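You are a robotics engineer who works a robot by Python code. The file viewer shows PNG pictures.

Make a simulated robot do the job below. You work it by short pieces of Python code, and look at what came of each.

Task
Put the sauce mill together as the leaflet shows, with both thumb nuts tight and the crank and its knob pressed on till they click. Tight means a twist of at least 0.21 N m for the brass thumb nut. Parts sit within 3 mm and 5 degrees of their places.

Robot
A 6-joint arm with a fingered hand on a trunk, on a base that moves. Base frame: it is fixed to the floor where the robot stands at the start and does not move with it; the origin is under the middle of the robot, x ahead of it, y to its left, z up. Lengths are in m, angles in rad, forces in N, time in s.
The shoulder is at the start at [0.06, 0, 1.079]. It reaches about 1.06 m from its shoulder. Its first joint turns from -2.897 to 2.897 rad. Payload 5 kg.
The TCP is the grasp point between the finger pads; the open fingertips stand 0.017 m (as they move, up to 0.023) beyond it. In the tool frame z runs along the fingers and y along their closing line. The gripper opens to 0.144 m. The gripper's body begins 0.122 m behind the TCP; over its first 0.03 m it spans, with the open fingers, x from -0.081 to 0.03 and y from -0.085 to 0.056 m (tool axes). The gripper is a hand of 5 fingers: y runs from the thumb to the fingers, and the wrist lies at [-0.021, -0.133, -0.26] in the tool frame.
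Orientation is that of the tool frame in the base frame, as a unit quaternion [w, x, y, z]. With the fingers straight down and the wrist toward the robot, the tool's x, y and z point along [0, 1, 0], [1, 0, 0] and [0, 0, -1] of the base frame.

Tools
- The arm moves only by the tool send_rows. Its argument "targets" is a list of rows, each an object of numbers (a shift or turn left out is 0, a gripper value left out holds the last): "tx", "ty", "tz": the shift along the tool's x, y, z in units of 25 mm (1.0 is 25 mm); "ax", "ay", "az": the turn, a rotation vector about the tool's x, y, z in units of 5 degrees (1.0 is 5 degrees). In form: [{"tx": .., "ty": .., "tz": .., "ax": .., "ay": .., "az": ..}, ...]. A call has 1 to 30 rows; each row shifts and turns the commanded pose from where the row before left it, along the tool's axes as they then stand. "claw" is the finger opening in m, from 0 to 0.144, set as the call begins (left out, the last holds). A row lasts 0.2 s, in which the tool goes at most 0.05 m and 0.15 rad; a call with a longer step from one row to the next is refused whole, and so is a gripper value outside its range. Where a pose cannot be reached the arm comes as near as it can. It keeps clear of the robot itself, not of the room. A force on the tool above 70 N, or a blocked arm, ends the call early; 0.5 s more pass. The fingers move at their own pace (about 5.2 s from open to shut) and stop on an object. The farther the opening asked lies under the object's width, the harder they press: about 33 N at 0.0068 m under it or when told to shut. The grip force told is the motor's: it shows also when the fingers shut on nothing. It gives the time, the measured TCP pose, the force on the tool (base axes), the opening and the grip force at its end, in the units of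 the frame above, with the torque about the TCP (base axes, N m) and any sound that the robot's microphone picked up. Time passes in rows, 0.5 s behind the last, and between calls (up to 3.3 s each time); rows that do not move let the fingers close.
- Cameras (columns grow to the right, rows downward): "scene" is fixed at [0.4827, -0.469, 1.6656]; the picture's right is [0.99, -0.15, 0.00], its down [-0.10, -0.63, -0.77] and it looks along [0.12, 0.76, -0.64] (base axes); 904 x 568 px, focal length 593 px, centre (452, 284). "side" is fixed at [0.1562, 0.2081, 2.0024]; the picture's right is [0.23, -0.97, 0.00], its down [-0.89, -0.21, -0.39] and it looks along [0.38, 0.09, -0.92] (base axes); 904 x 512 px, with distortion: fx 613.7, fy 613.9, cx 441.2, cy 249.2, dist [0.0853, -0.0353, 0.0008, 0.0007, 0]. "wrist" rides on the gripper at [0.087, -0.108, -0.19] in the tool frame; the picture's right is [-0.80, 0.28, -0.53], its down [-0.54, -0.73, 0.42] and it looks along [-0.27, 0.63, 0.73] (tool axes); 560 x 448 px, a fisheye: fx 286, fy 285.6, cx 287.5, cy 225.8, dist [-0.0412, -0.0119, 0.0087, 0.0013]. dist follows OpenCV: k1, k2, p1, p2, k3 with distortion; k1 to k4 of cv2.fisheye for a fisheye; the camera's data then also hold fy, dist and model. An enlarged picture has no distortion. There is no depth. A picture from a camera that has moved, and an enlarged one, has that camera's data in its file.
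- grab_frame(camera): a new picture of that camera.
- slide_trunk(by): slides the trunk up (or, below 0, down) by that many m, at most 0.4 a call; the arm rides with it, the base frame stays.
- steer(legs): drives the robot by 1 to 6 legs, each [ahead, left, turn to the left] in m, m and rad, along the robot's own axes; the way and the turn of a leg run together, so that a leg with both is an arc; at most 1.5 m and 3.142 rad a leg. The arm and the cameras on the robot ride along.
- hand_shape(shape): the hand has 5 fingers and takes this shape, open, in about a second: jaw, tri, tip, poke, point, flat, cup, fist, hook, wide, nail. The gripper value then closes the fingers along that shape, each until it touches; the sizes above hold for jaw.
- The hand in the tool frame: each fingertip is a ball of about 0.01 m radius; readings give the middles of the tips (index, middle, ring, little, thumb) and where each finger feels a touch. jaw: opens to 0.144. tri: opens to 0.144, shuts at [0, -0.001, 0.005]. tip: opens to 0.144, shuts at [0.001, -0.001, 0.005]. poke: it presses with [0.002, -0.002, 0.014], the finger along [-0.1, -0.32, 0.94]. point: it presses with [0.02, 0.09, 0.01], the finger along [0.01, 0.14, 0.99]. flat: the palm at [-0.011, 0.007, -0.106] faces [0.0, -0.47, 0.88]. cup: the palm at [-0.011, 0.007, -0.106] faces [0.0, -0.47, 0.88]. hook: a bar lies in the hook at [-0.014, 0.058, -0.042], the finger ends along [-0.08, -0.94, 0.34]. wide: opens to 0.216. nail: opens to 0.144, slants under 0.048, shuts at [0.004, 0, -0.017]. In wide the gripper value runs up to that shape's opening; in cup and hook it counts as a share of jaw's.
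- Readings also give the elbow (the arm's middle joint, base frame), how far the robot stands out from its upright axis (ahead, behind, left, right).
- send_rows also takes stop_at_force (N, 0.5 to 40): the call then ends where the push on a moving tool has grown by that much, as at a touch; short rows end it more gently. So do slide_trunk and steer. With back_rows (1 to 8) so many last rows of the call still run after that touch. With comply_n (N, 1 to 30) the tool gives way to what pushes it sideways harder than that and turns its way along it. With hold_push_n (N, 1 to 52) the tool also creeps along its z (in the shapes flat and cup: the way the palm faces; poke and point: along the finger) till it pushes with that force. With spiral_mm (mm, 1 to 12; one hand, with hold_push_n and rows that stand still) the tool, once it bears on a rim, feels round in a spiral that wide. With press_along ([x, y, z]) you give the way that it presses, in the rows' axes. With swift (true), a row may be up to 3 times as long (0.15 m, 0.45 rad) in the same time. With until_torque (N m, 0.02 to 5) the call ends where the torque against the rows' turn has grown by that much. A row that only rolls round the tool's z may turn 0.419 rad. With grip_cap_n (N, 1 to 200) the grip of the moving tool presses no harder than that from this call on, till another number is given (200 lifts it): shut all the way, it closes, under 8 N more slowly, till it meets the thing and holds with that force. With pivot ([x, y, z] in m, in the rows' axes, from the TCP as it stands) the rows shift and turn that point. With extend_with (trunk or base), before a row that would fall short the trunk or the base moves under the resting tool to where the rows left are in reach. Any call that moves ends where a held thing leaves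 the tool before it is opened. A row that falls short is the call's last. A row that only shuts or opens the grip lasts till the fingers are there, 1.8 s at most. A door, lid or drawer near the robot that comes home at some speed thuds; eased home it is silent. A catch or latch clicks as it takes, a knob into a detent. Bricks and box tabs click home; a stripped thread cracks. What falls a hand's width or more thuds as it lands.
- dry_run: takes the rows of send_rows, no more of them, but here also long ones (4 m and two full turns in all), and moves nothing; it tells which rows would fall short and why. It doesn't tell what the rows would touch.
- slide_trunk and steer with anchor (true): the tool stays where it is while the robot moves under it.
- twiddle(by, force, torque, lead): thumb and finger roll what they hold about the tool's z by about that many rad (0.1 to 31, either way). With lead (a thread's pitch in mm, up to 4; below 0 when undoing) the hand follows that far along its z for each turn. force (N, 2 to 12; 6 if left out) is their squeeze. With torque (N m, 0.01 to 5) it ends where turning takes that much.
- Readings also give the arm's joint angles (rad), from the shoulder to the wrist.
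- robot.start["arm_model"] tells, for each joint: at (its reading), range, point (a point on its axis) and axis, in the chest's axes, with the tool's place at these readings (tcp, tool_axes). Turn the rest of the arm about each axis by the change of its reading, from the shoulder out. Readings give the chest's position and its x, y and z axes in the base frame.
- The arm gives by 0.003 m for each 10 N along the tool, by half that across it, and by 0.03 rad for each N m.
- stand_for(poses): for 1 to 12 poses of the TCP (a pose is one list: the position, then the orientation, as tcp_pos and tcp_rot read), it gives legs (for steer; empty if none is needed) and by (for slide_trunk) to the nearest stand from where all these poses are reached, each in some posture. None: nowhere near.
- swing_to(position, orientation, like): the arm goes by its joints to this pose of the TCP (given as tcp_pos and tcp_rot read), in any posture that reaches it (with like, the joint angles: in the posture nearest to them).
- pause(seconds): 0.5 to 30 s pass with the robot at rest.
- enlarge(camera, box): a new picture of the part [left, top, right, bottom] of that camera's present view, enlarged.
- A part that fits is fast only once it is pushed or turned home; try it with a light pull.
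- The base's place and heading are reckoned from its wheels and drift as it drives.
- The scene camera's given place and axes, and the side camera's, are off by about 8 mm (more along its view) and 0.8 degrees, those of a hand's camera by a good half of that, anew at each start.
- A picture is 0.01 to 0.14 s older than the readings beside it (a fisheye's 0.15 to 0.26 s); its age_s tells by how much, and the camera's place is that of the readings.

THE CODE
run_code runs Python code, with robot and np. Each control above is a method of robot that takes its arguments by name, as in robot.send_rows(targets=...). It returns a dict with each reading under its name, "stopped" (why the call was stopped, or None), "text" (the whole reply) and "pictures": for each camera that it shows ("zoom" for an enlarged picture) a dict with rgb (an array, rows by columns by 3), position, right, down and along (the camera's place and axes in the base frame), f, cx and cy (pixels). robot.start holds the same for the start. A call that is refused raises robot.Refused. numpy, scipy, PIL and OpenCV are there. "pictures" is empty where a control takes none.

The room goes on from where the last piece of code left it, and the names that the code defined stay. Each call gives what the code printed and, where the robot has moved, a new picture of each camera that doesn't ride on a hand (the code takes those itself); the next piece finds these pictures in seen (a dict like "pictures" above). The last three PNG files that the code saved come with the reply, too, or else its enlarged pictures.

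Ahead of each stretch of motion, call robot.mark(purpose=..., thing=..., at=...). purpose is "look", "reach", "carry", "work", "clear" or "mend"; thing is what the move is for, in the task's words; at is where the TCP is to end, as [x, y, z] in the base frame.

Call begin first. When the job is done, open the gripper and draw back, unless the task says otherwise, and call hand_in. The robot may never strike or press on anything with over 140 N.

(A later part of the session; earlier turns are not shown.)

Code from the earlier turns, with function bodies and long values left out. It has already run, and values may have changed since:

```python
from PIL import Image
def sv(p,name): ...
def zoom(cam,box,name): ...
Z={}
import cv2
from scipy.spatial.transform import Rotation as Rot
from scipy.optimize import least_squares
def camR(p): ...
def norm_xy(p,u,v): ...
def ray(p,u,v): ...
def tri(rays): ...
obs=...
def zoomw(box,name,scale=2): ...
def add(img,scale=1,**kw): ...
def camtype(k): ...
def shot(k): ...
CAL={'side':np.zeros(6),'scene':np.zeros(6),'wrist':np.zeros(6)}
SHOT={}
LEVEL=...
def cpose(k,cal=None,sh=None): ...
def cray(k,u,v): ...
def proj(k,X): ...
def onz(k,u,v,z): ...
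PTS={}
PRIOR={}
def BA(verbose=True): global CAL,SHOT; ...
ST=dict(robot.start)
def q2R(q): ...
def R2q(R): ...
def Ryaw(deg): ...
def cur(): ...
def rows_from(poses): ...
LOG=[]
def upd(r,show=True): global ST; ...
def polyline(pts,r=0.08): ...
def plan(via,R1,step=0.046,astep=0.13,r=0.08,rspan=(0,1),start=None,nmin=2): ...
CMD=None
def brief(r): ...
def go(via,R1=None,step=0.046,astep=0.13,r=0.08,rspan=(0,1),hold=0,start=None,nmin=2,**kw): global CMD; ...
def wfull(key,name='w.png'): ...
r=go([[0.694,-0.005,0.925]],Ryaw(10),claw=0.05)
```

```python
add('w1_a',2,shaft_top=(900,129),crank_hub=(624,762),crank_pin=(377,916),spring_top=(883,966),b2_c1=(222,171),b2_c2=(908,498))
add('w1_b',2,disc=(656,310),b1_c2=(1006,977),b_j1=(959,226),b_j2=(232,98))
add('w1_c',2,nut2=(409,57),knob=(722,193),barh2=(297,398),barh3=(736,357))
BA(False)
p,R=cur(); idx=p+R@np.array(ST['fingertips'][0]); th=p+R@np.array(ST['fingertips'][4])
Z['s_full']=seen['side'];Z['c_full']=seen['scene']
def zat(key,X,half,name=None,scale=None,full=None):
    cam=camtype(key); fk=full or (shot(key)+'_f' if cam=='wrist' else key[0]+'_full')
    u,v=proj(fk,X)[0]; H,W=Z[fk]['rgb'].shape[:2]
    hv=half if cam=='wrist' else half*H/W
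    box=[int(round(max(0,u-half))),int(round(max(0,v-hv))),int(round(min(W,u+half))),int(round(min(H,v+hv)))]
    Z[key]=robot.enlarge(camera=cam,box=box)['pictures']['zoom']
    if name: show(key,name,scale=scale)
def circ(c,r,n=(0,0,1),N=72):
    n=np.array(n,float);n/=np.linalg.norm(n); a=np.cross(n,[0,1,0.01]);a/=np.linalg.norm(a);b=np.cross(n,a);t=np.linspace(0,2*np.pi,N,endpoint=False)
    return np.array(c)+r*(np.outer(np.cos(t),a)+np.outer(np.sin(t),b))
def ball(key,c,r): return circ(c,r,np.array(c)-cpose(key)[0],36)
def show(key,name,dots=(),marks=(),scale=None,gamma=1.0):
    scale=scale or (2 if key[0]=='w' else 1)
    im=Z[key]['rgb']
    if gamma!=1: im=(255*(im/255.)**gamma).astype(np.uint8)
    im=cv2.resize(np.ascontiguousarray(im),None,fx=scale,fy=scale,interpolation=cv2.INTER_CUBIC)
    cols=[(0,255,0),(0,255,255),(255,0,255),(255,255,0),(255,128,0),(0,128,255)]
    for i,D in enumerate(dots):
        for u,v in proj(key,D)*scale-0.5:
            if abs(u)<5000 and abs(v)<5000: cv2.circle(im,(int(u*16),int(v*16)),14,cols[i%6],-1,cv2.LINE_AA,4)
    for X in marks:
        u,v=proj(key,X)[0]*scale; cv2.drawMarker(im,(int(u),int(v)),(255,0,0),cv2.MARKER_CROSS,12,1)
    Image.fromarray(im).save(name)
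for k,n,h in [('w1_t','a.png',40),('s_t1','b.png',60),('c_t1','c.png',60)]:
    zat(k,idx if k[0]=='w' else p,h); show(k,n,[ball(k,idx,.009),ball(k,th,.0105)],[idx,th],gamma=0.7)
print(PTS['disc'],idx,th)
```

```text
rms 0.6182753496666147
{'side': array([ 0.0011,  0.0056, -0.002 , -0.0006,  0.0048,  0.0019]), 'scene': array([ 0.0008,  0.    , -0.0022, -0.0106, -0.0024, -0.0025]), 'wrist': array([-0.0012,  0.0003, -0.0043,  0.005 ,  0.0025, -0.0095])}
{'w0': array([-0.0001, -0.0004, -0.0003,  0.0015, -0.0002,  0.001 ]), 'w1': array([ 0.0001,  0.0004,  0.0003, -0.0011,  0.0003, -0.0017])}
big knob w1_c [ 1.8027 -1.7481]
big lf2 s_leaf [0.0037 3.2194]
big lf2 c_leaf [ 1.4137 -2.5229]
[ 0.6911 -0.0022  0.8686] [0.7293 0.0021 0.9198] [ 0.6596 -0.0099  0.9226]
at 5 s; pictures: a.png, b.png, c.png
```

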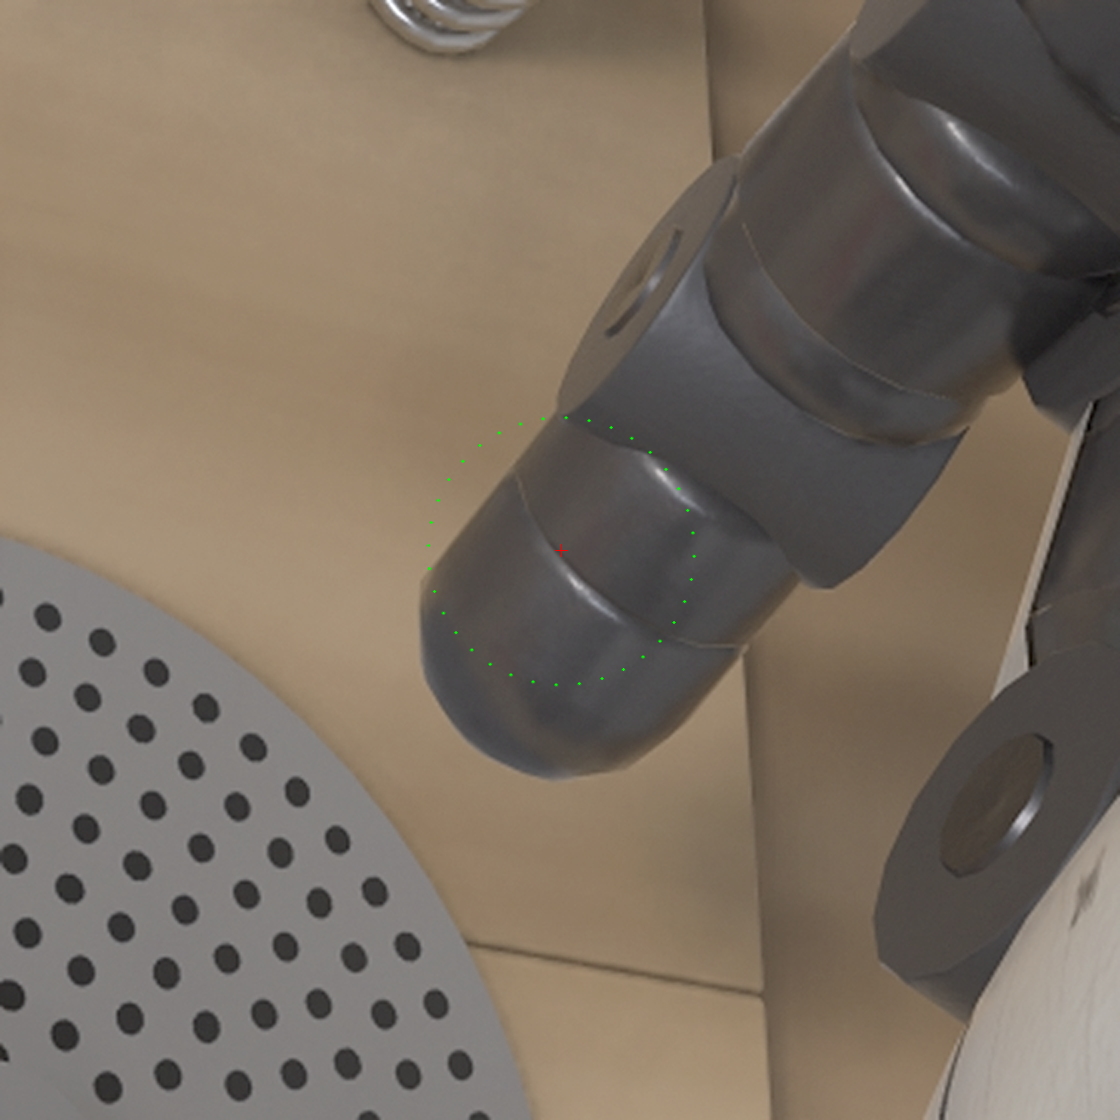

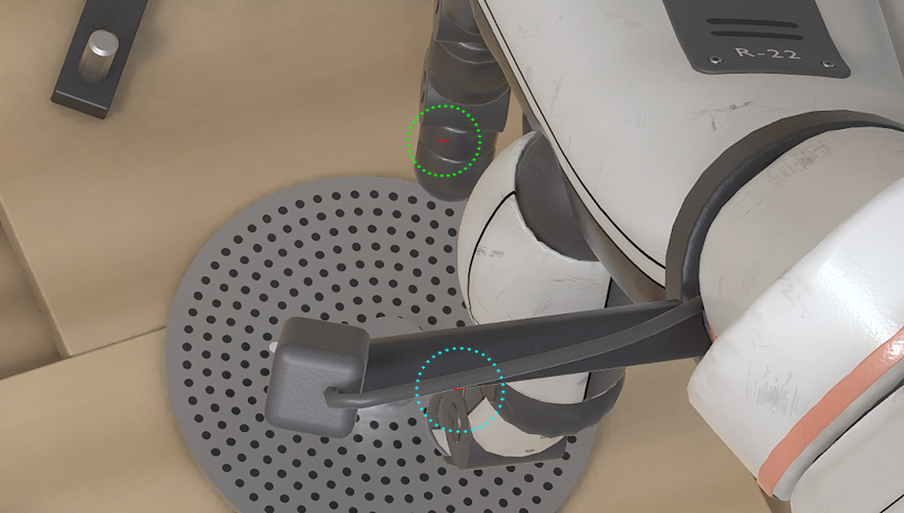

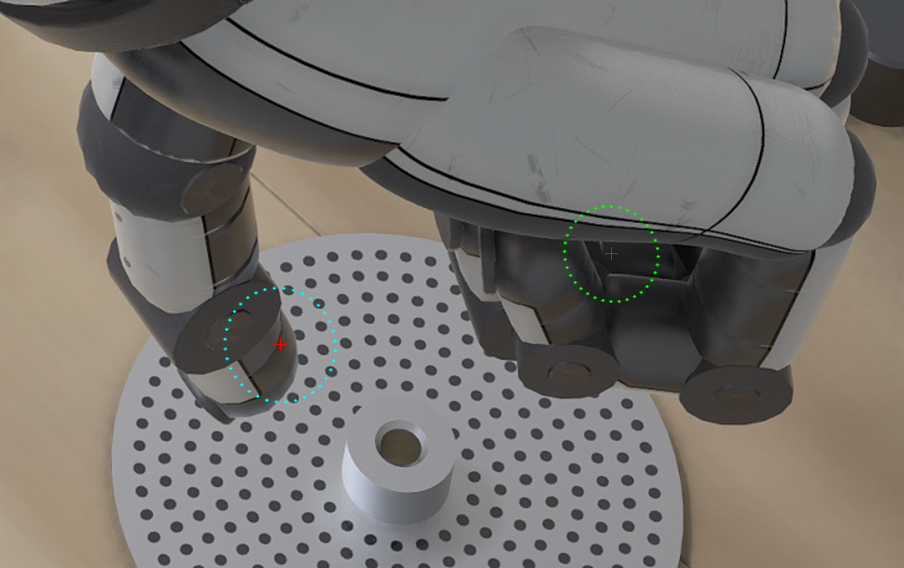

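```python
import inspect
def BA(verbose=True,only=None):
    global CAL,SHOT
    names=[k for k in obs if len(obs[k])>=2 or k in PRIOR]
    shots=sorted({shot(o[0]) for k in names for o in obs[k] if o[0][0]=='w'})
    imgs=sorted({o[0] for k in names for o in obs[k]})
    X0=np.array([PRIOR[k][0] if k in PRIOR else tri([cray(*o) for o in obs[k]])[0] for k in names])
    cams=['side','scene','wrist']
    x0=np.r_[np.concatenate([CAL[c] for c in cams]),np.concatenate([SHOT.get(s,np.zeros(6)) for s in shots]),X0.ravel()]
    O=[(i,o[0],o[1],o[2]) for i,k in enumerate(names) for o in obs[k]]
    oi=np.array([o[0] for o in O]); om=np.array([imgs.index(o[1]) for o in O])
    nxy=np.array([norm_xy(Z[o[1]],o[2],o[3]) for o in O]); ff=np.array([Z[o[1]]['f']/(0.6 if o[1][0]=='w' else 0.9)/(4 if names[o[0]] in PRIOR else 1) for o in O])
    def unpack(x):
        cal={c:x[6*i:6*i+6] for i,c in enumerate(cams)}
        sh={s:x[18+6*i:24+6*i] for i,s in enumerate(shots)}
        return cal,sh,x[18+6*len(shots):].reshape(-1,3)
    def res(x):
        cal,sh,X=unpack(x)
        P=[cpose(k,cal,sh) for k in imgs]; Po=np.array([p[0] for p in P]); PR=np.array([p[1] for p in P])
        Y=np.einsum('ni,nij->nj',X[oi]-Po[om],PR[om])
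        r=[((Y[:,:2]/Y[:,2:]-nxy)*ff[:,None]).ravel()]
        for c in cams:
            s=0.55 if c=='wrist' else 1
            r.append(cal[c]/(s*np.array([.006,.006,.01,.01,.01,.01])))
        for s in shots: r.append(sh[s]/np.array([.0005,.0005,.0005,.0015,.0015,.0015]))
        for g in LEVEL:
            z=np.array([X[names.index(n),2] for n in g if n in names]); r.append((z-z.mean())/0.0003)
        for n,(m,s) in PRIOR.items(): r.append((X[names.index(n)]-m)/np.array(s))
        return np.concatenate(r)
    s=least_squares(res,x0,x_scale=0.001,loss='soft_l1',f_scale=2)
    CAL,SH,X=unpack(s.x); SHOT.update(SH)
    C=np.linalg.inv(s.jac.T@s.jac); sd=np.sqrt(np.diag(C))[18+6*len(shots):].reshape(-1,3)
    r=res(s.x)[:2*len(O)].reshape(-1,2)
    for n,x in zip(names,X): PTS[n]=x
    print('rms',np.sqrt((r**2).mean())); print(CAL); print(SH)
    for o,e in zip(O,r):
        if np.hypot(*e)>2.5: print('big',names[o[0]],o[1],e)
    for n in PRIOR: print('prior',n,PTS[n]-PRIOR[n][0])
    if verbose:
        for n,x,d in zip(names,X,sd):
            if only is None or n in only: print(n,x,d)
del obs['lf2']
add('w1_t',2,idx1=(568,630)); add('s_t1',idx1=(455,162)); add('c_t1',th1=(240,360))
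PRIOR['idx1']=(idx,[.0007]*3); PRIOR['th1']=(th,[.001]*3)
BA()
```

```text
rms 0.5358946028265269
{'side': array([ 0.0029,  0.0004, -0.0009, -0.0005,  0.0019,  0.0009]), 'scene': array([ 0.0074, -0.0001, -0.    , -0.0096, -0.0037, -0.0038]), 'wrist': array([-0.0011, -0.0043,  0.0005,  0.0066,  0.001 , -0.0103])}
{'w0': array([-0.0001, -0.0004, -0.0004,  0.0015, -0.0003,  0.001 ]), 'w1': array([ 0.0001,  0.0003,  0.0004, -0.0009,  0.0004, -0.0017])}
big knob w1_c [ 1.8754 -1.7976]
prior idx1 [0.0003 0.     0.0002]
prior th1 [-0.0015 -0.0002 -0.0004]
shaft_top [0.8866 0.1146 0.9587] [0.0013 0.0009 0.0014]
crank_hub [0.8295 0.081  0.873 ] [0.0013 0.0008 0.0015]
crank_pin [0.7665 0.0905 0.876 ] [0.0012 0.0007 0.0015]
spring_top [0.8306 0.0251 0.8792] [0.0012 0.0008 0.0015]
b2_c1 [0.8958 0.2137 0.8509] [0.0015 0.001  0.0015]
b2_c2 [0.9795 0.0788 0.8511] [0.0015 0.0011 0.0015]
nut1 [0.5153 0.2186 0.8655] [0.0012 0.001  0.0015]
nut2 [0.5757 0.1928 0.8655] [0.0012 0.0009 0.0015]
knob [0.5927 0.0941 0.8879] [0.0011 0.0008 0.0015]
barh1 [0.4587 0.211  0.8574] [0.0013 0.0011 0.0015]
barh2 [0.5091 0.1322 0.8576] [0.0011 0.0009 0.0015]
barh3 [0.5599 0.0536 0.8575] [0.0011 0.0008 0.0015]
peg [0.4796 0.213  0.8624] [0.0012 0.001  0.0016]
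b1_c1 [0.4346 0.2194 0.851 ] [0.0013 0.0011 0.0015]
disc [0.6977 0.0004 0.8666] [0.0011 0.0007 0.0015]
studL [0.3805 0.8088 0.9904] [0.0025 0.0023 0.0019]
studR [0.4804 0.6494 0.9906] [0.0021 0.0018 0.0018]
boltLF [0.3497 0.7913 0.8498] [0.0025 0.0024 0.0022]
p1 [0.293  0.5694 0.8697] [0.002  0.0019 0.0018]
p2 [0.3171 0.5313 0.8697] [0.0019 0.0018 0.0018]
p3 [0.3412 0.4935 0.8697] [0.0018 0.0017 0.0018]
phole [0.2686 0.6076 0.8571] [0.0021 0.0021 0.002 ]
capO [0.3723 0.4442 0.8767] [0.0017 0.0016 0.0017]
capG [0.4492 0.3232 0.8767] [0.0014 0.0012 0.0016]
pb1 [0.2723 0.6454 0.8564] [0.0022 0.0022 0.002 ]
pb2 [0.2328 0.62   0.8566] [0.0021 0.0022 0.002 ]
pb3 [0.376  0.4821 0.8587] [0.0018 0.0016 0.0018]
lf1 [0.6032 0.9857 1.2323] [0.0031 0.003  0.0024]
lf3 [0.6994 0.5546 0.9672] [0.002  0.0017 0.002 ]
lf4 [0.4769 0.9111 0.9673] [0.0028 0.0027 0.0021]
b1_c2 [ 0.65   -0.1265  0.8506] [0.0011 0.0008 0.0015]
b_j1 [ 0.7684 -0.0529  0.8509] [0.0012 0.0008 0.0015]
b_j2 [0.6846 0.0821 0.8508] [0.0011 0.0007 0.0015]
b1_c3 [0.5522 0.2931 0.851 ] [0.0014 0.0011 0.0015]
idx1 [0.7296 0.0021 0.9199] [0.0007 0.0007 0.0007]
th1 [ 0.6581 -0.0102  0.9222] [0.001  0.0009 0.001 ]
at 5 s; pictures: none, as the robot has not moved
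```

```python
def fitc(pts,x0,fix={}):
    # pts: list of (key,[(u,v),..],scale); horizontal circle
    rays=[cray(k,u/s,v/s) for k,L,s in pts for u,v in L]
    free=[i for i in range(4) if i not in fix]
    def full(x):
        y=np.array(x0,float); y[free]=x
        for i in fix:y[i]=fix[i]
        return y
    def res(x):
        y=full(x); return [np.linalg.norm((o+d*(y[2]-o[2])/d[2])[:2]-y[:2])-y[3] for o,d in rays]
    s=least_squares(res,np.array(x0,float)[free],x_scale=0.001); return full(s.x),np.abs(s.fun).max()
print('disc',fitc([('w1_b',[(314,350),(590,36),(882,350),(610,669)],2),('c_disc',[(216,250),(410,87),(651,300),(460,474)],1),('s_disc',[(248,230),(410,84),(616,270),(450,425)],1),('w0_c',[(184,420),(460,218),(891,550),(610,757)],2)],[.6977,0,.854,.056]))
print('hub',fitc([('c_disc',[(394,246),(436,283),(478,248),(436,209)],1),('s_disc',[(406,236),(440,205),(475,238),(441,269)],1)],[.6977,0,.866,.011]))
print('rim',fitc([('s_mill',[(200,245),(425,40),(594,195),(372,404)],1),('c_mill',[(238,212),(460,96),(647,185),(410,303)],1)],[.43,.729,.97,.075]))
print('ledge in',fitc([('s_mill',[(333,280),(460,160),(563,250),(420,374)],1),('c_mill',[(370,287),(480,258),(545,270)],1)],[.43,.729,.91,.05]))
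print('cone bottom',fitc([('s_mill',[(304,280),(455,134),(380,152),(540,160)],1),('c_mill',[(350,270),(480,231),(560,245)],1)],[.43,.729,.92,.057]))
print('post top',[tri([cray('s_mill',*a),cray('c_mill',*b)]) for a,b in [((641,113),(625,291)),((659,175),(566,317))]])
print('spring',fitc([('w1_a',[(845,960),(875,923),(922,975),(890,1008)],2),('c_rot',[(436,455),(491,460),(462,435),(464,480)],1)],[.83,.025,.879,.007]))
print('crank hub',fitc([('w1_a',[(560,750),(605,705),(684,780),(630,824)],2),('c_rot',[(354,320),(431,324),(390,291),(393,351)],1)],[.83,.08,.872,.011]))
print('rotor collar',fitc([('w1_a',[(612,432),(640,401),(719,468),(685,498)],2),('c_rot',[(497,192),(567,200),(535,222)],1)],[.8866,.1146,.88,.011]))
print('rotor collar bottom',fitc([('w1_a',[(584,505),(610,537),(650,552),(680,535)],2),('c_rot',[(492,230),(525,252),(548,247)],1)],[.8866,.1146,.87,.011],{0:.8866,1:.1146}))
print('shaft',fitc([('w1_a',[(872,120),(886,106),(924,144),(908,158)],2),('c_rot',[(564,40),(596,42),(580,52)],1)],[.8866,.1146,.957,.005]))
```

```text
disc (array([0.6978, 0.0004, 0.8545, 0.0579]), np.float64(0.0006071009112992923))
hub (array([0.6975, 0.0003, 0.8671, 0.011 ]), np.float64(0.00022312944897657193))
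rim (array([0.4307, 0.7295, 0.9723, 0.0807]), np.float64(0.0006536287637537858))
ledge in (array([0.431 , 0.73  , 0.9121, 0.0497]), np.float64(0.00023800086789804026))
cone bottom (array([0.4329, 0.7328, 0.9184, 0.0581]), np.float64(0.0010191290613636508))
post top [(array([0.4983, 0.6475, 0.9723]), [np.float64(0.0004241388086788388), np.float64(0.00042413880867890906)]), (array([0.4743, 0.6303, 0.973 ]), [np.float64(0.0006187345997594252), np.float64(0.0006187345997593836)])]
spring (array([0.8307, 0.0252, 0.8792, 0.0082]), np.float64(0.00047374302467449204))
crank hub (array([0.8295, 0.0809, 0.8727, 0.012 ]), np.float64(0.000415164242739385))
rotor collar (array([0.8869, 0.1147, 0.8833, 0.0111]), np.float64(0.00020567591911604607))
rotor collar bottom (array([0.8866, 0.1146, 0.8688, 0.0112]), np.float64(0.0006127690268318033))
shaft (array([0.8865, 0.1144, 0.9582, 0.0051]), np.float64(0.0003128406518049069))
at 5 s; pictures: none, as the robot has not moved
```

```python
def Rg(yaw,tilt=-3.3): return Ryaw(yaw)@Rot.from_euler('x',tilt,degrees=True).as_matrix()
G=np.array([0,-0.0002,0.0047])
def tips():
    p,R=cur(); return p+R@np.array(ST['fingertips'][0]),p+R@np.array(ST['fingertips'][4])
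def down(target,R1,extra,fine=0.001,force=3,step=0.012,start=None,**kw):
    global CMD
    P=plan([target],R1,step=step,start=start)
    n=int(round(extra/fine))
    P+=[(np.array(target)-[0,0,fine*(i+1)],R1) for i in range(n)]
    res=upd(robot.send_rows(targets=rows_from(P),stop_at_force=force,**kw),False); brief(res)
    print('  rows',len(P)-1,'rel target',cur()[0]-target,'tips',*tips()); CMD=cur(); return res
R1=Rg(12)
T=np.array([0.6976,0.0004,0.867])-R1@G
r=down(T,R1,0.006,claw=0.036)
wfull('w2_f'); zat('w2_a',cur()[0],50,'a.png'); zat('c_t',cur()[0],50,'b.png')
```

```text
t 8.3 stopped stopped in row 12: the force on the tool changed by as much as was asked; the commanded pose now lies on the row's line, as far along as the tool got pos [ 0.6957 -0.0003  0.8709] yaw 12.02 zax [0.0544 0.01  ] F [-0.1, -0.3, 2.9] M [0.01, 0.12, 0.0] w 0.0335 gf 0.1
  idx [0.0001, 0.0286, 0.0064] thumb [0.0, -0.029, 0.0043] q [0.103, 0.421, 0.0, 1.936, 1.016, 0.262, -1.382] chest [0.0019, 0.0008, 1.0792]
  > touch: [-, -, -, -, [0.005, -0.0331, 0.0179]]
  > joints allow a turn about the tool's z of: [0.0, -1.92]
  > stopped in row 12: the force on the tool changed by as much as was asked; the commanded pose now lies on the row's line, as far along as the tool got
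  rows 14 rel target [-0.0018 -0.0007 -0.0008] tips [0.724  0.0058 0.8661] [ 0.6676 -0.0063  0.865 ]
at 8 s; pictures: scene, side, w.png, a.png, b.png
```

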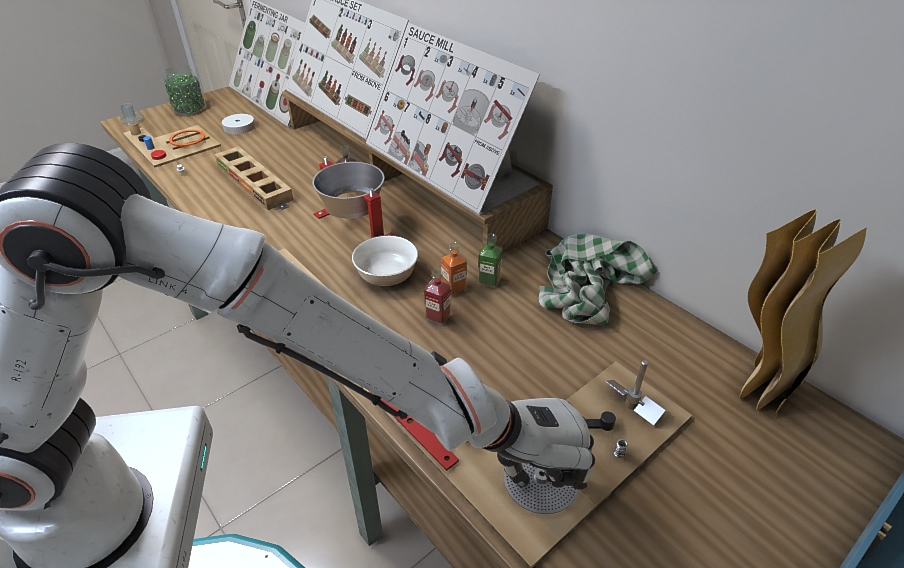

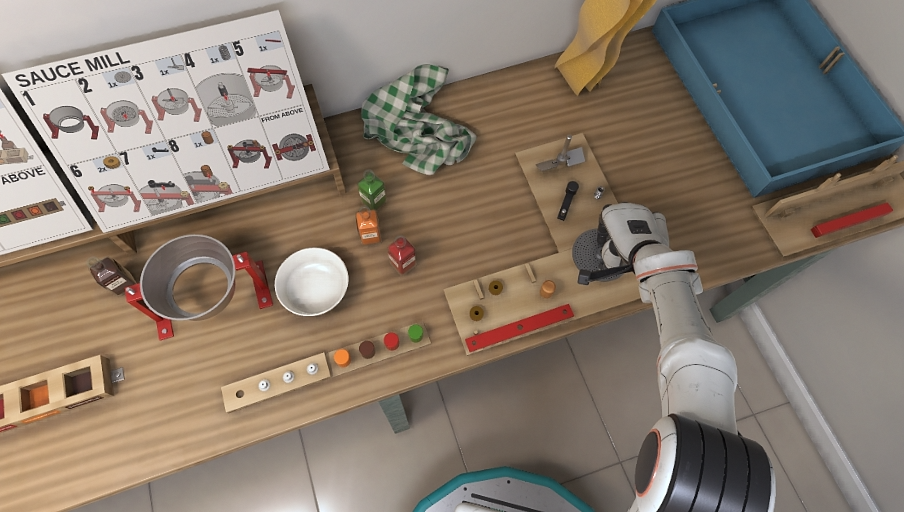

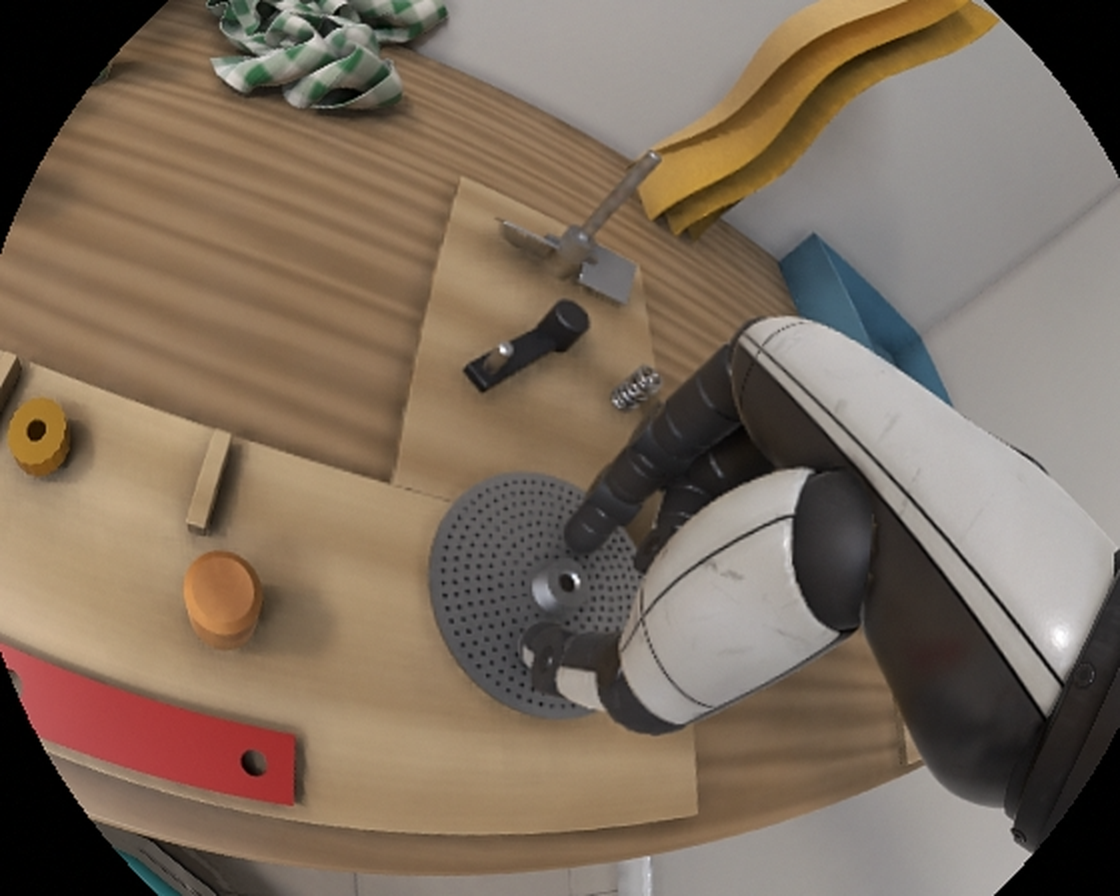

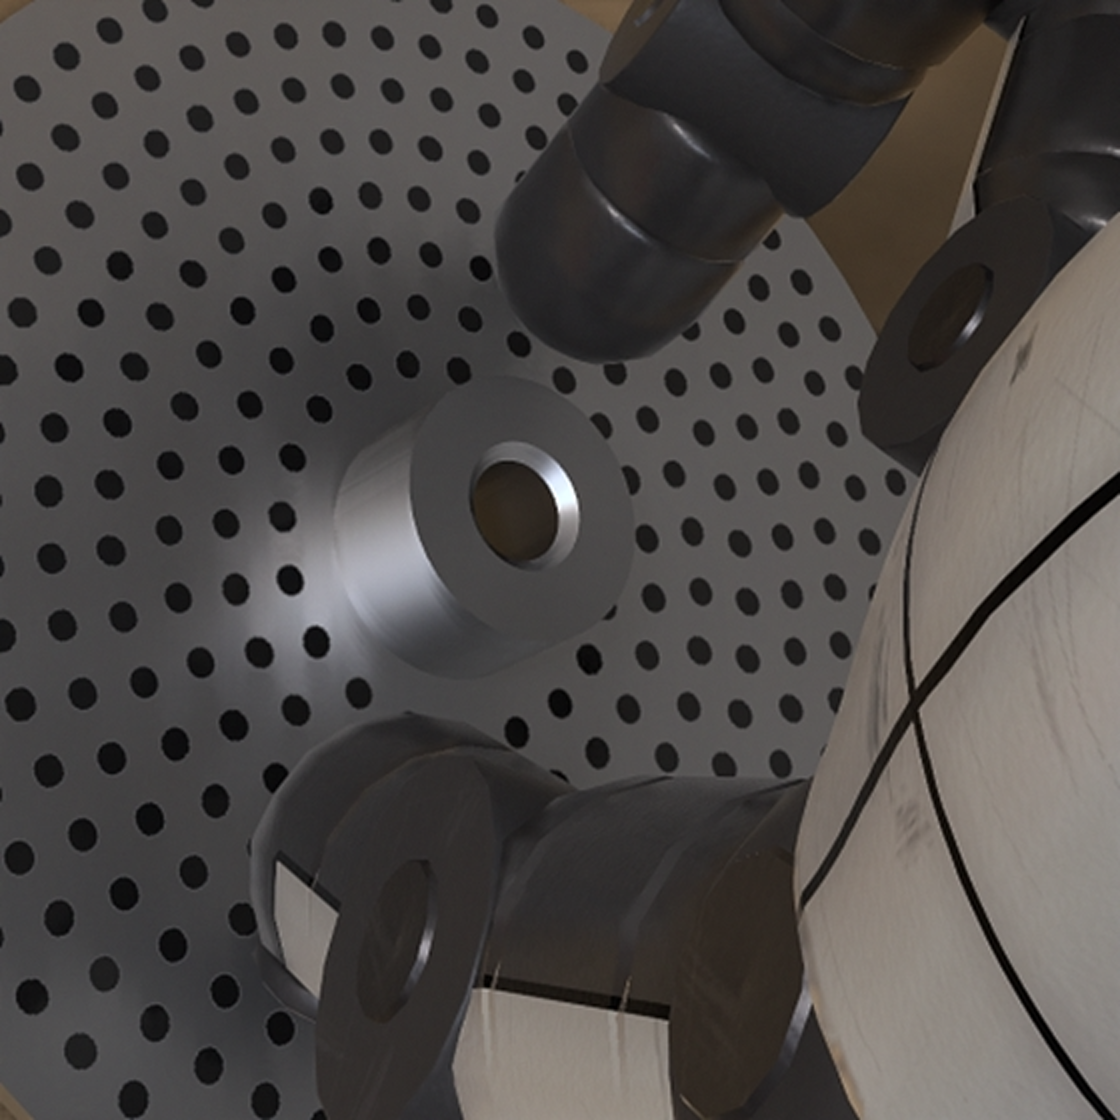

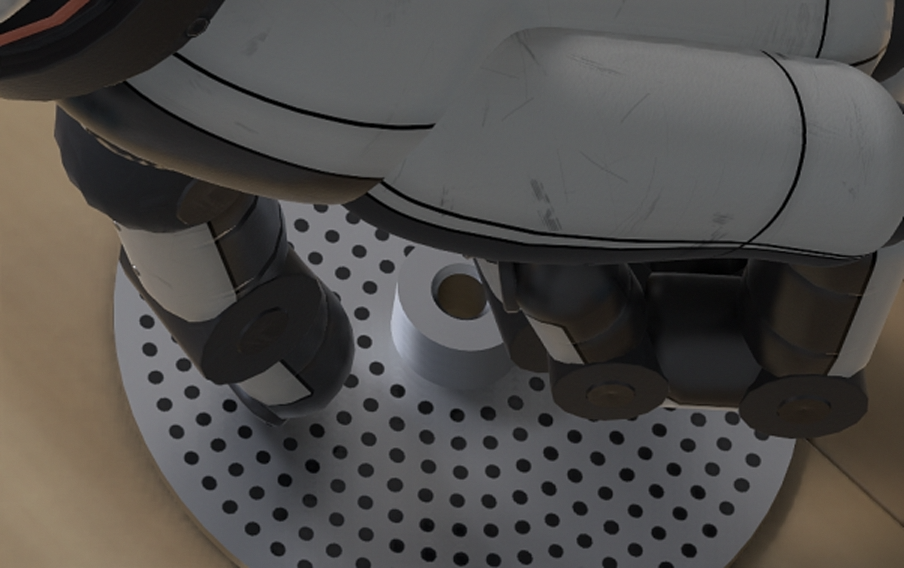

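```python
Z['w2_b']=zoomw([220,68,340,212],'a.png')
Z['w2_c']=zoomw([85,225,215,410],'b.png')
Z['w2_d']=zoomw([320,380,375,430],'c.png')
```

```text
at 8 s; pictures: a.png, b.png, c.png
```

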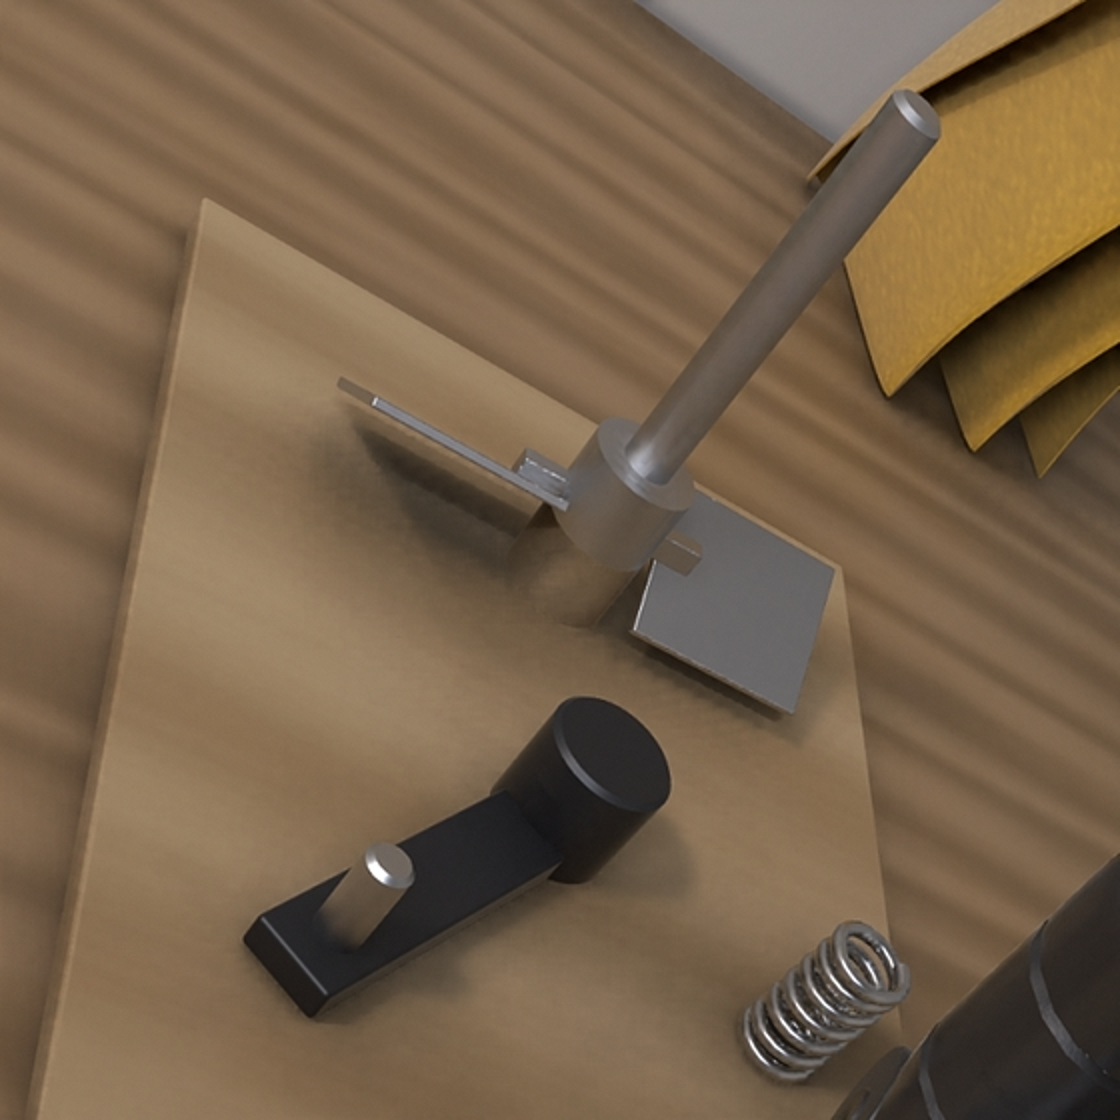

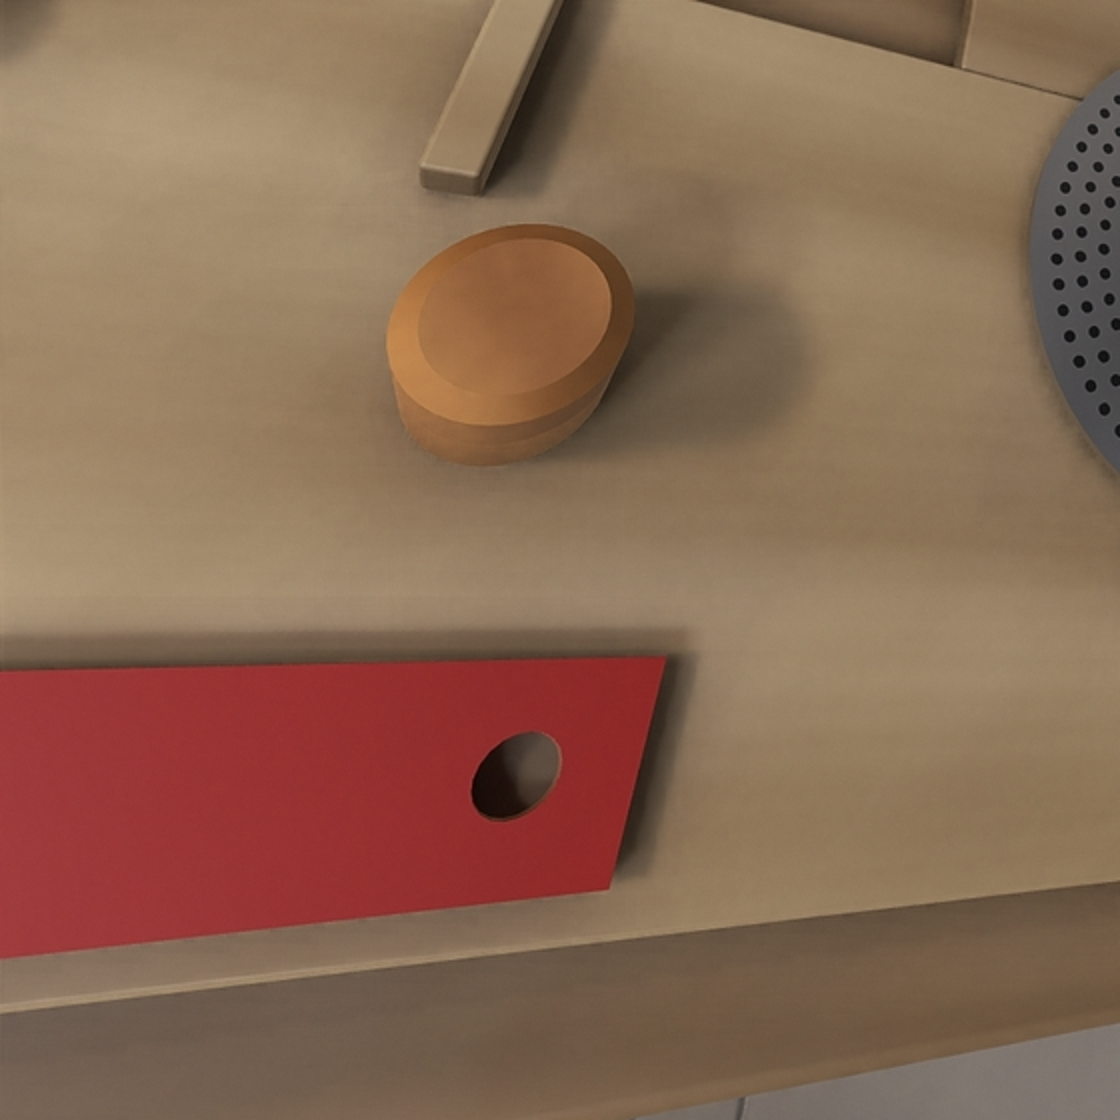

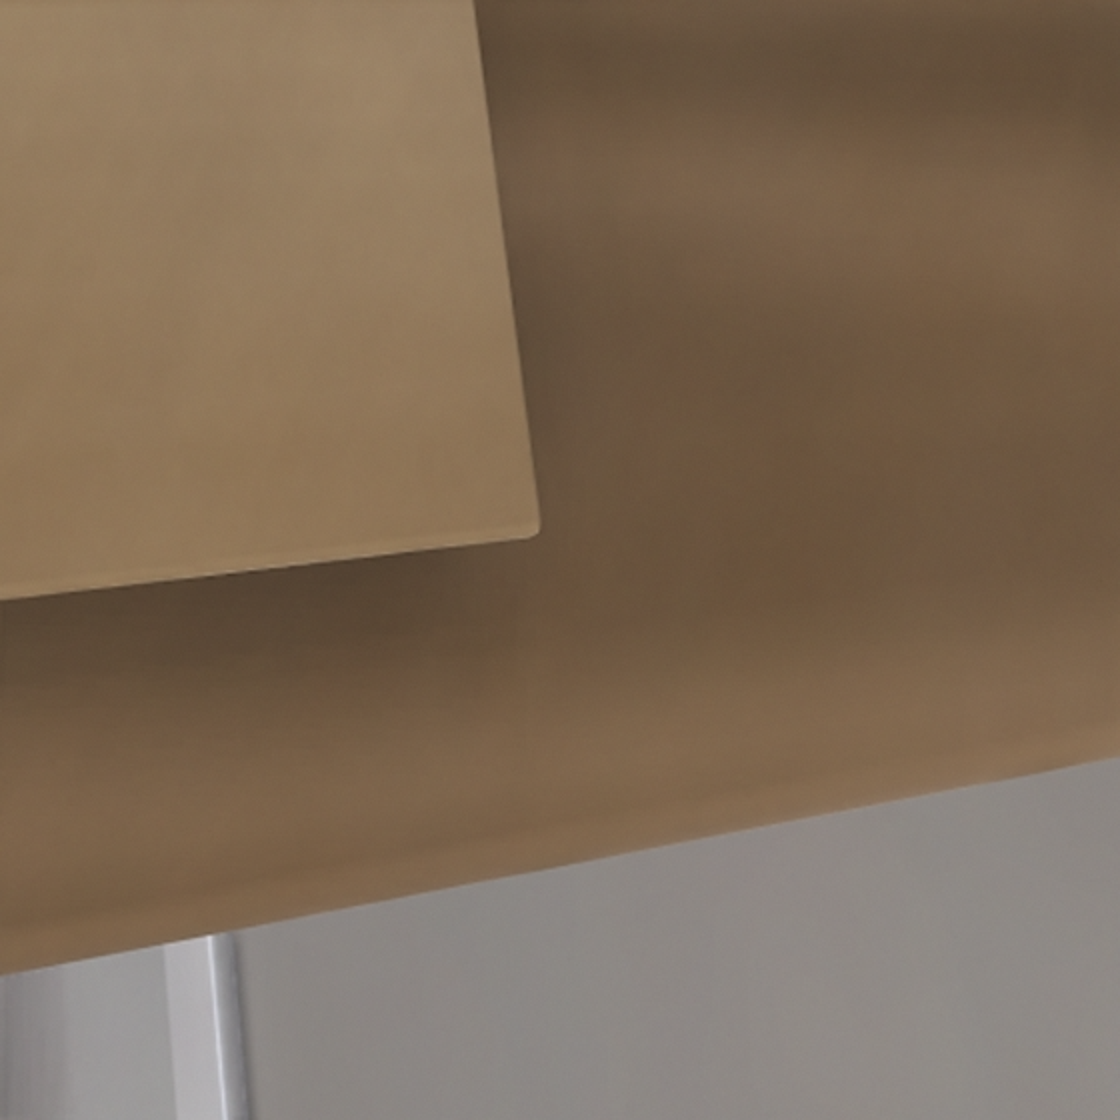

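```python
add('w2_a',2,disc=(525,505),idx2=(609,247))
add('w2_b',2,shaft_top=(919,112),crank_hub=(615,752),crank_pin=(390,863),spring_top=(872,963),b2_c1=(205,199))
add('w2_c',2,knob=(517,315),barh3=(517,776),b_j2=(961,68))
add('w2_d',2,b1_c2=(540,532))
Z['c_t2']=Z['c_t']; add('c_t2',th2=(285,350))
obs['knob']=[o for o in obs['knob'] if o[0]!='w1_c']
i_,t_=tips(); PRIOR['idx2']=(i_,[.0007]*3); PRIOR['th2']=(t_,[.001]*3)
BA(only=['disc','b_j1','shaft_top','studL','studR'])
p,R=cur(); print('hub top in tool',R.T@(PTS['disc']-p))
print(fitc([('c_t2',[(431,290),(462,264),(462,320)],1)],[.6977,0,.866,.005],{2:PTS['disc'][2]}))
```

```text
rms 0.4859028399523845
{'side': array([ 0.0014, -0.0007, -0.0032, -0.0007,  0.0027,  0.0023]), 'scene': array([ 0.0077, -0.0005, -0.0021, -0.0099, -0.0028, -0.0025]), 'wrist': array([-0.0012, -0.0046, -0.0002,  0.0052,  0.0025, -0.0095])}
{'w0': array([-0.0001, -0.0003, -0.0003,  0.0014, -0.0005,  0.001 ]), 'w1': array([-0.0001,  0.0003,  0.0019, -0.0006,  0.0002, -0.0015]), 'w2': array([ 0.0001, -0.0001, -0.0007, -0.0004,  0.0004, -0.0001])}
prior idx1 [0.0004 0.0001 0.0002]
prior th1 [-0.0009 -0.0008 -0.0007]
prior idx2 [0.0001 0.0001 0.0001]
prior th2 [-0.0007  0.0002 -0.    ]
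shaft_top [0.8885 0.1144 0.9576] [0.001  0.0007 0.001 ]
disc [0.6989 0.0002 0.8651] [0.0008 0.0005 0.0011]
studL [0.3818 0.8116 0.9894] [0.0023 0.0021 0.0016]
studR [0.4818 0.6516 0.9896] [0.0019 0.0016 0.0015]
b_j1 [ 0.7696 -0.0535  0.8494] [0.0008 0.0006 0.0011]
hub top in tool [-0.0002  0.0029  0.006 ]
(array([0.6988, 0.0002, 0.8651, 0.0053]), np.float64(1.0103075494261038e-11))
at 8 s; pictures: none, as the robot has not moved
```

```python
def rows(L,**kw):
    r=upd(robot.send_rows(targets=L,**kw),False); brief(r); return r
r=rows([{'ty':0.003/0.025,'ax':1.3/5}]+[{'tx':0.}]*4,claw=0.0,grip_cap_n=20)
print(*tips())
wfull('w3_f'); zat('w3_a',cur()[0],50,'a.png'); zat('c_t',cur()[0],50,'b.png')
```

```text
t 9.8 stopped None pos [ 0.7001 -0.0003  0.8731] yaw 12.01 zax [0.0385 0.0126] F [-3.1, 1.3, 13.1] M [0.07, -0.05, -0.1] w 0.0125 gf 16.0
  idx [0.0009, 0.0153, 0.006] thumb [0.0014, -0.018, 0.0041] q [0.103, 0.429, 0.0, 1.908, 0.887, 0.283, -1.257] chest [0.0016, 0.0009, 1.0793]
  > mean force: [-0.21, -0.08, 2.92]
  > touch: [[0.0011, 0.0088, 0.0108], -, -, -, [0.0001, -0.0128, 0.0099]]
  > joints allow a turn about the tool's z of: [0.0, -1.92]
[0.7151 0.0038 0.8677] [ 0.6824 -0.0026  0.8683]
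at 10 s; pictures: scene, side, w.png, a.png, b.png
```

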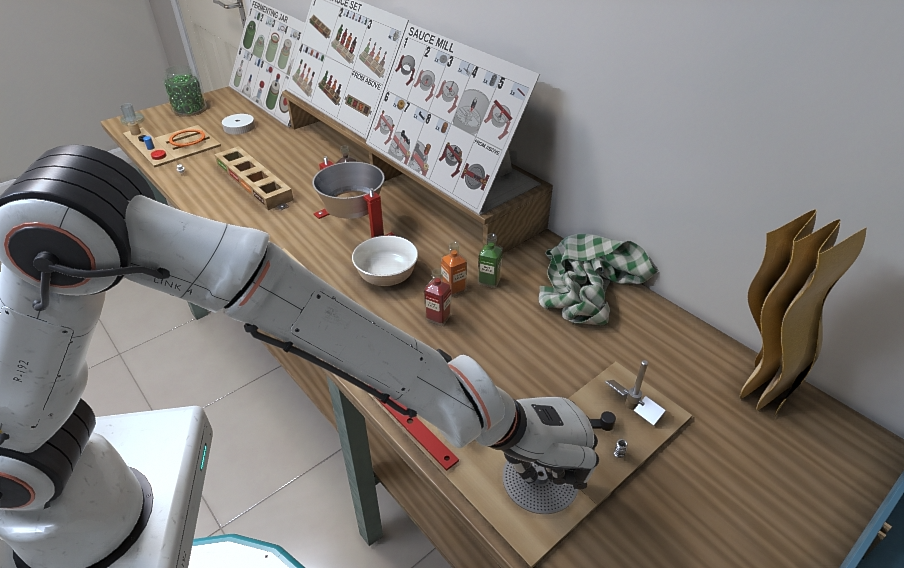

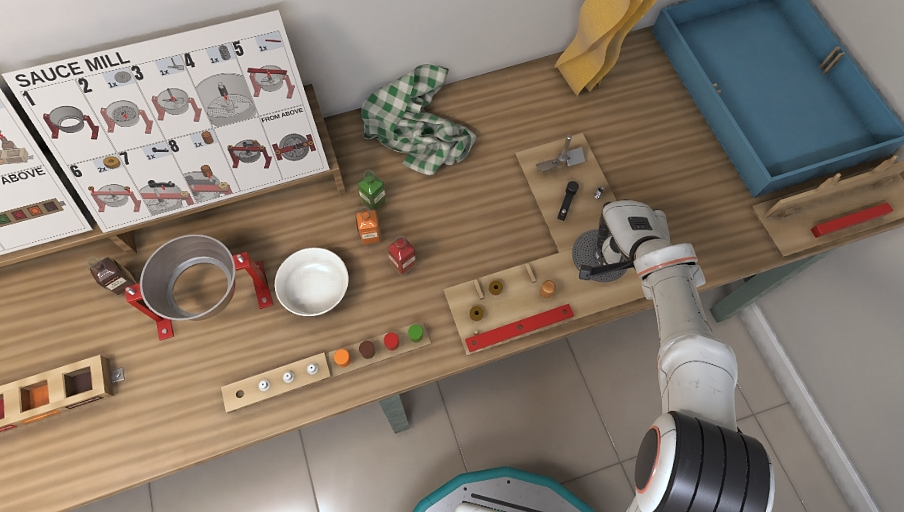

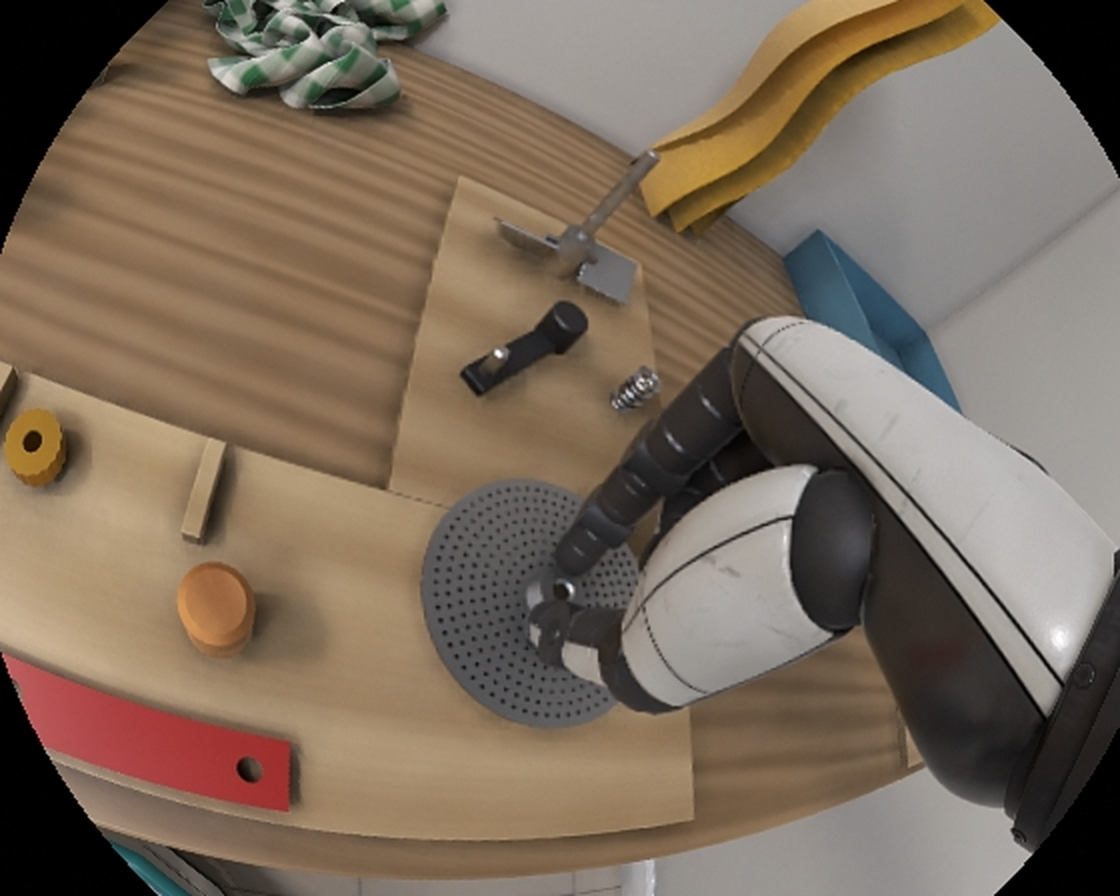

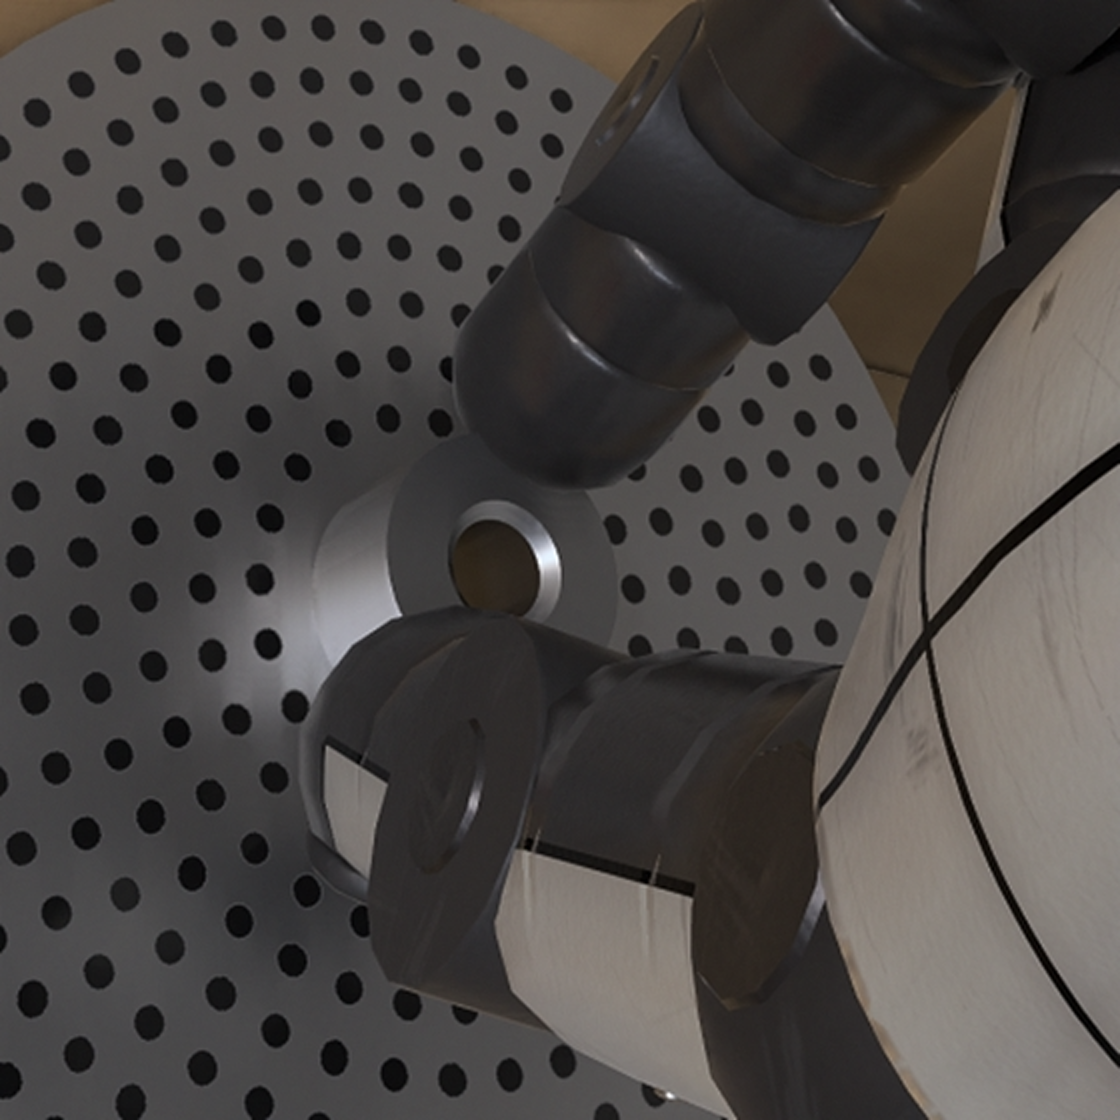

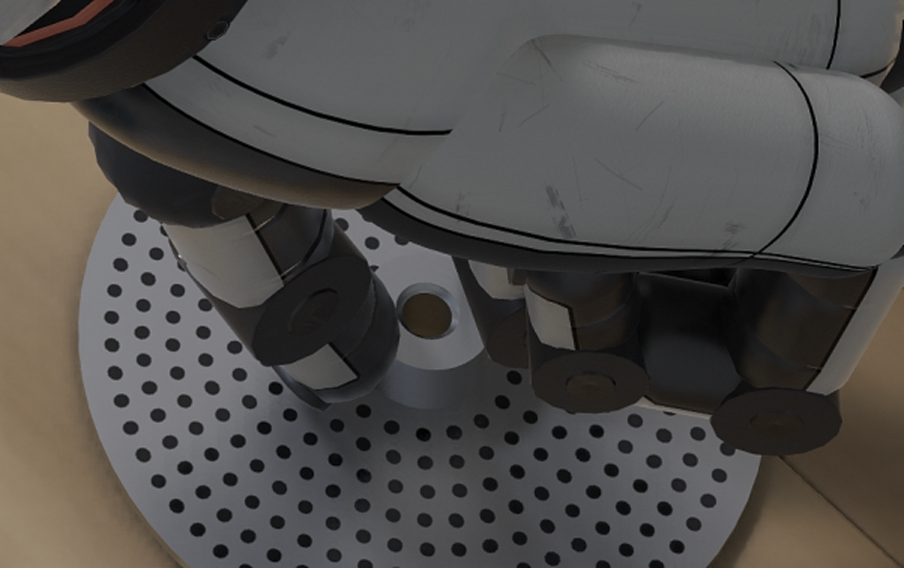

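```python
i_,t_=tips(); D=PTS['disc']
zat('w3_b',cur()[0]-[0,0,.005],40); zat('c_t',cur()[0]-[0,0,.005],35); zat('s_t',cur()[0]-[0,0,.005],35)
for k,n in [('w3_b','a.png'),('c_t','b.png'),('s_t','c.png')]:
    show(k,n,[ball(k,i_,.010),ball(k,t_,.0115),circ(D,.011),circ(D-[0,0,.012],.011),circ(D-[0,0,.012],.058)],[i_,t_],gamma=0.6)
```

```text
at 10 s; pictures: a.png, b.png, c.png
```

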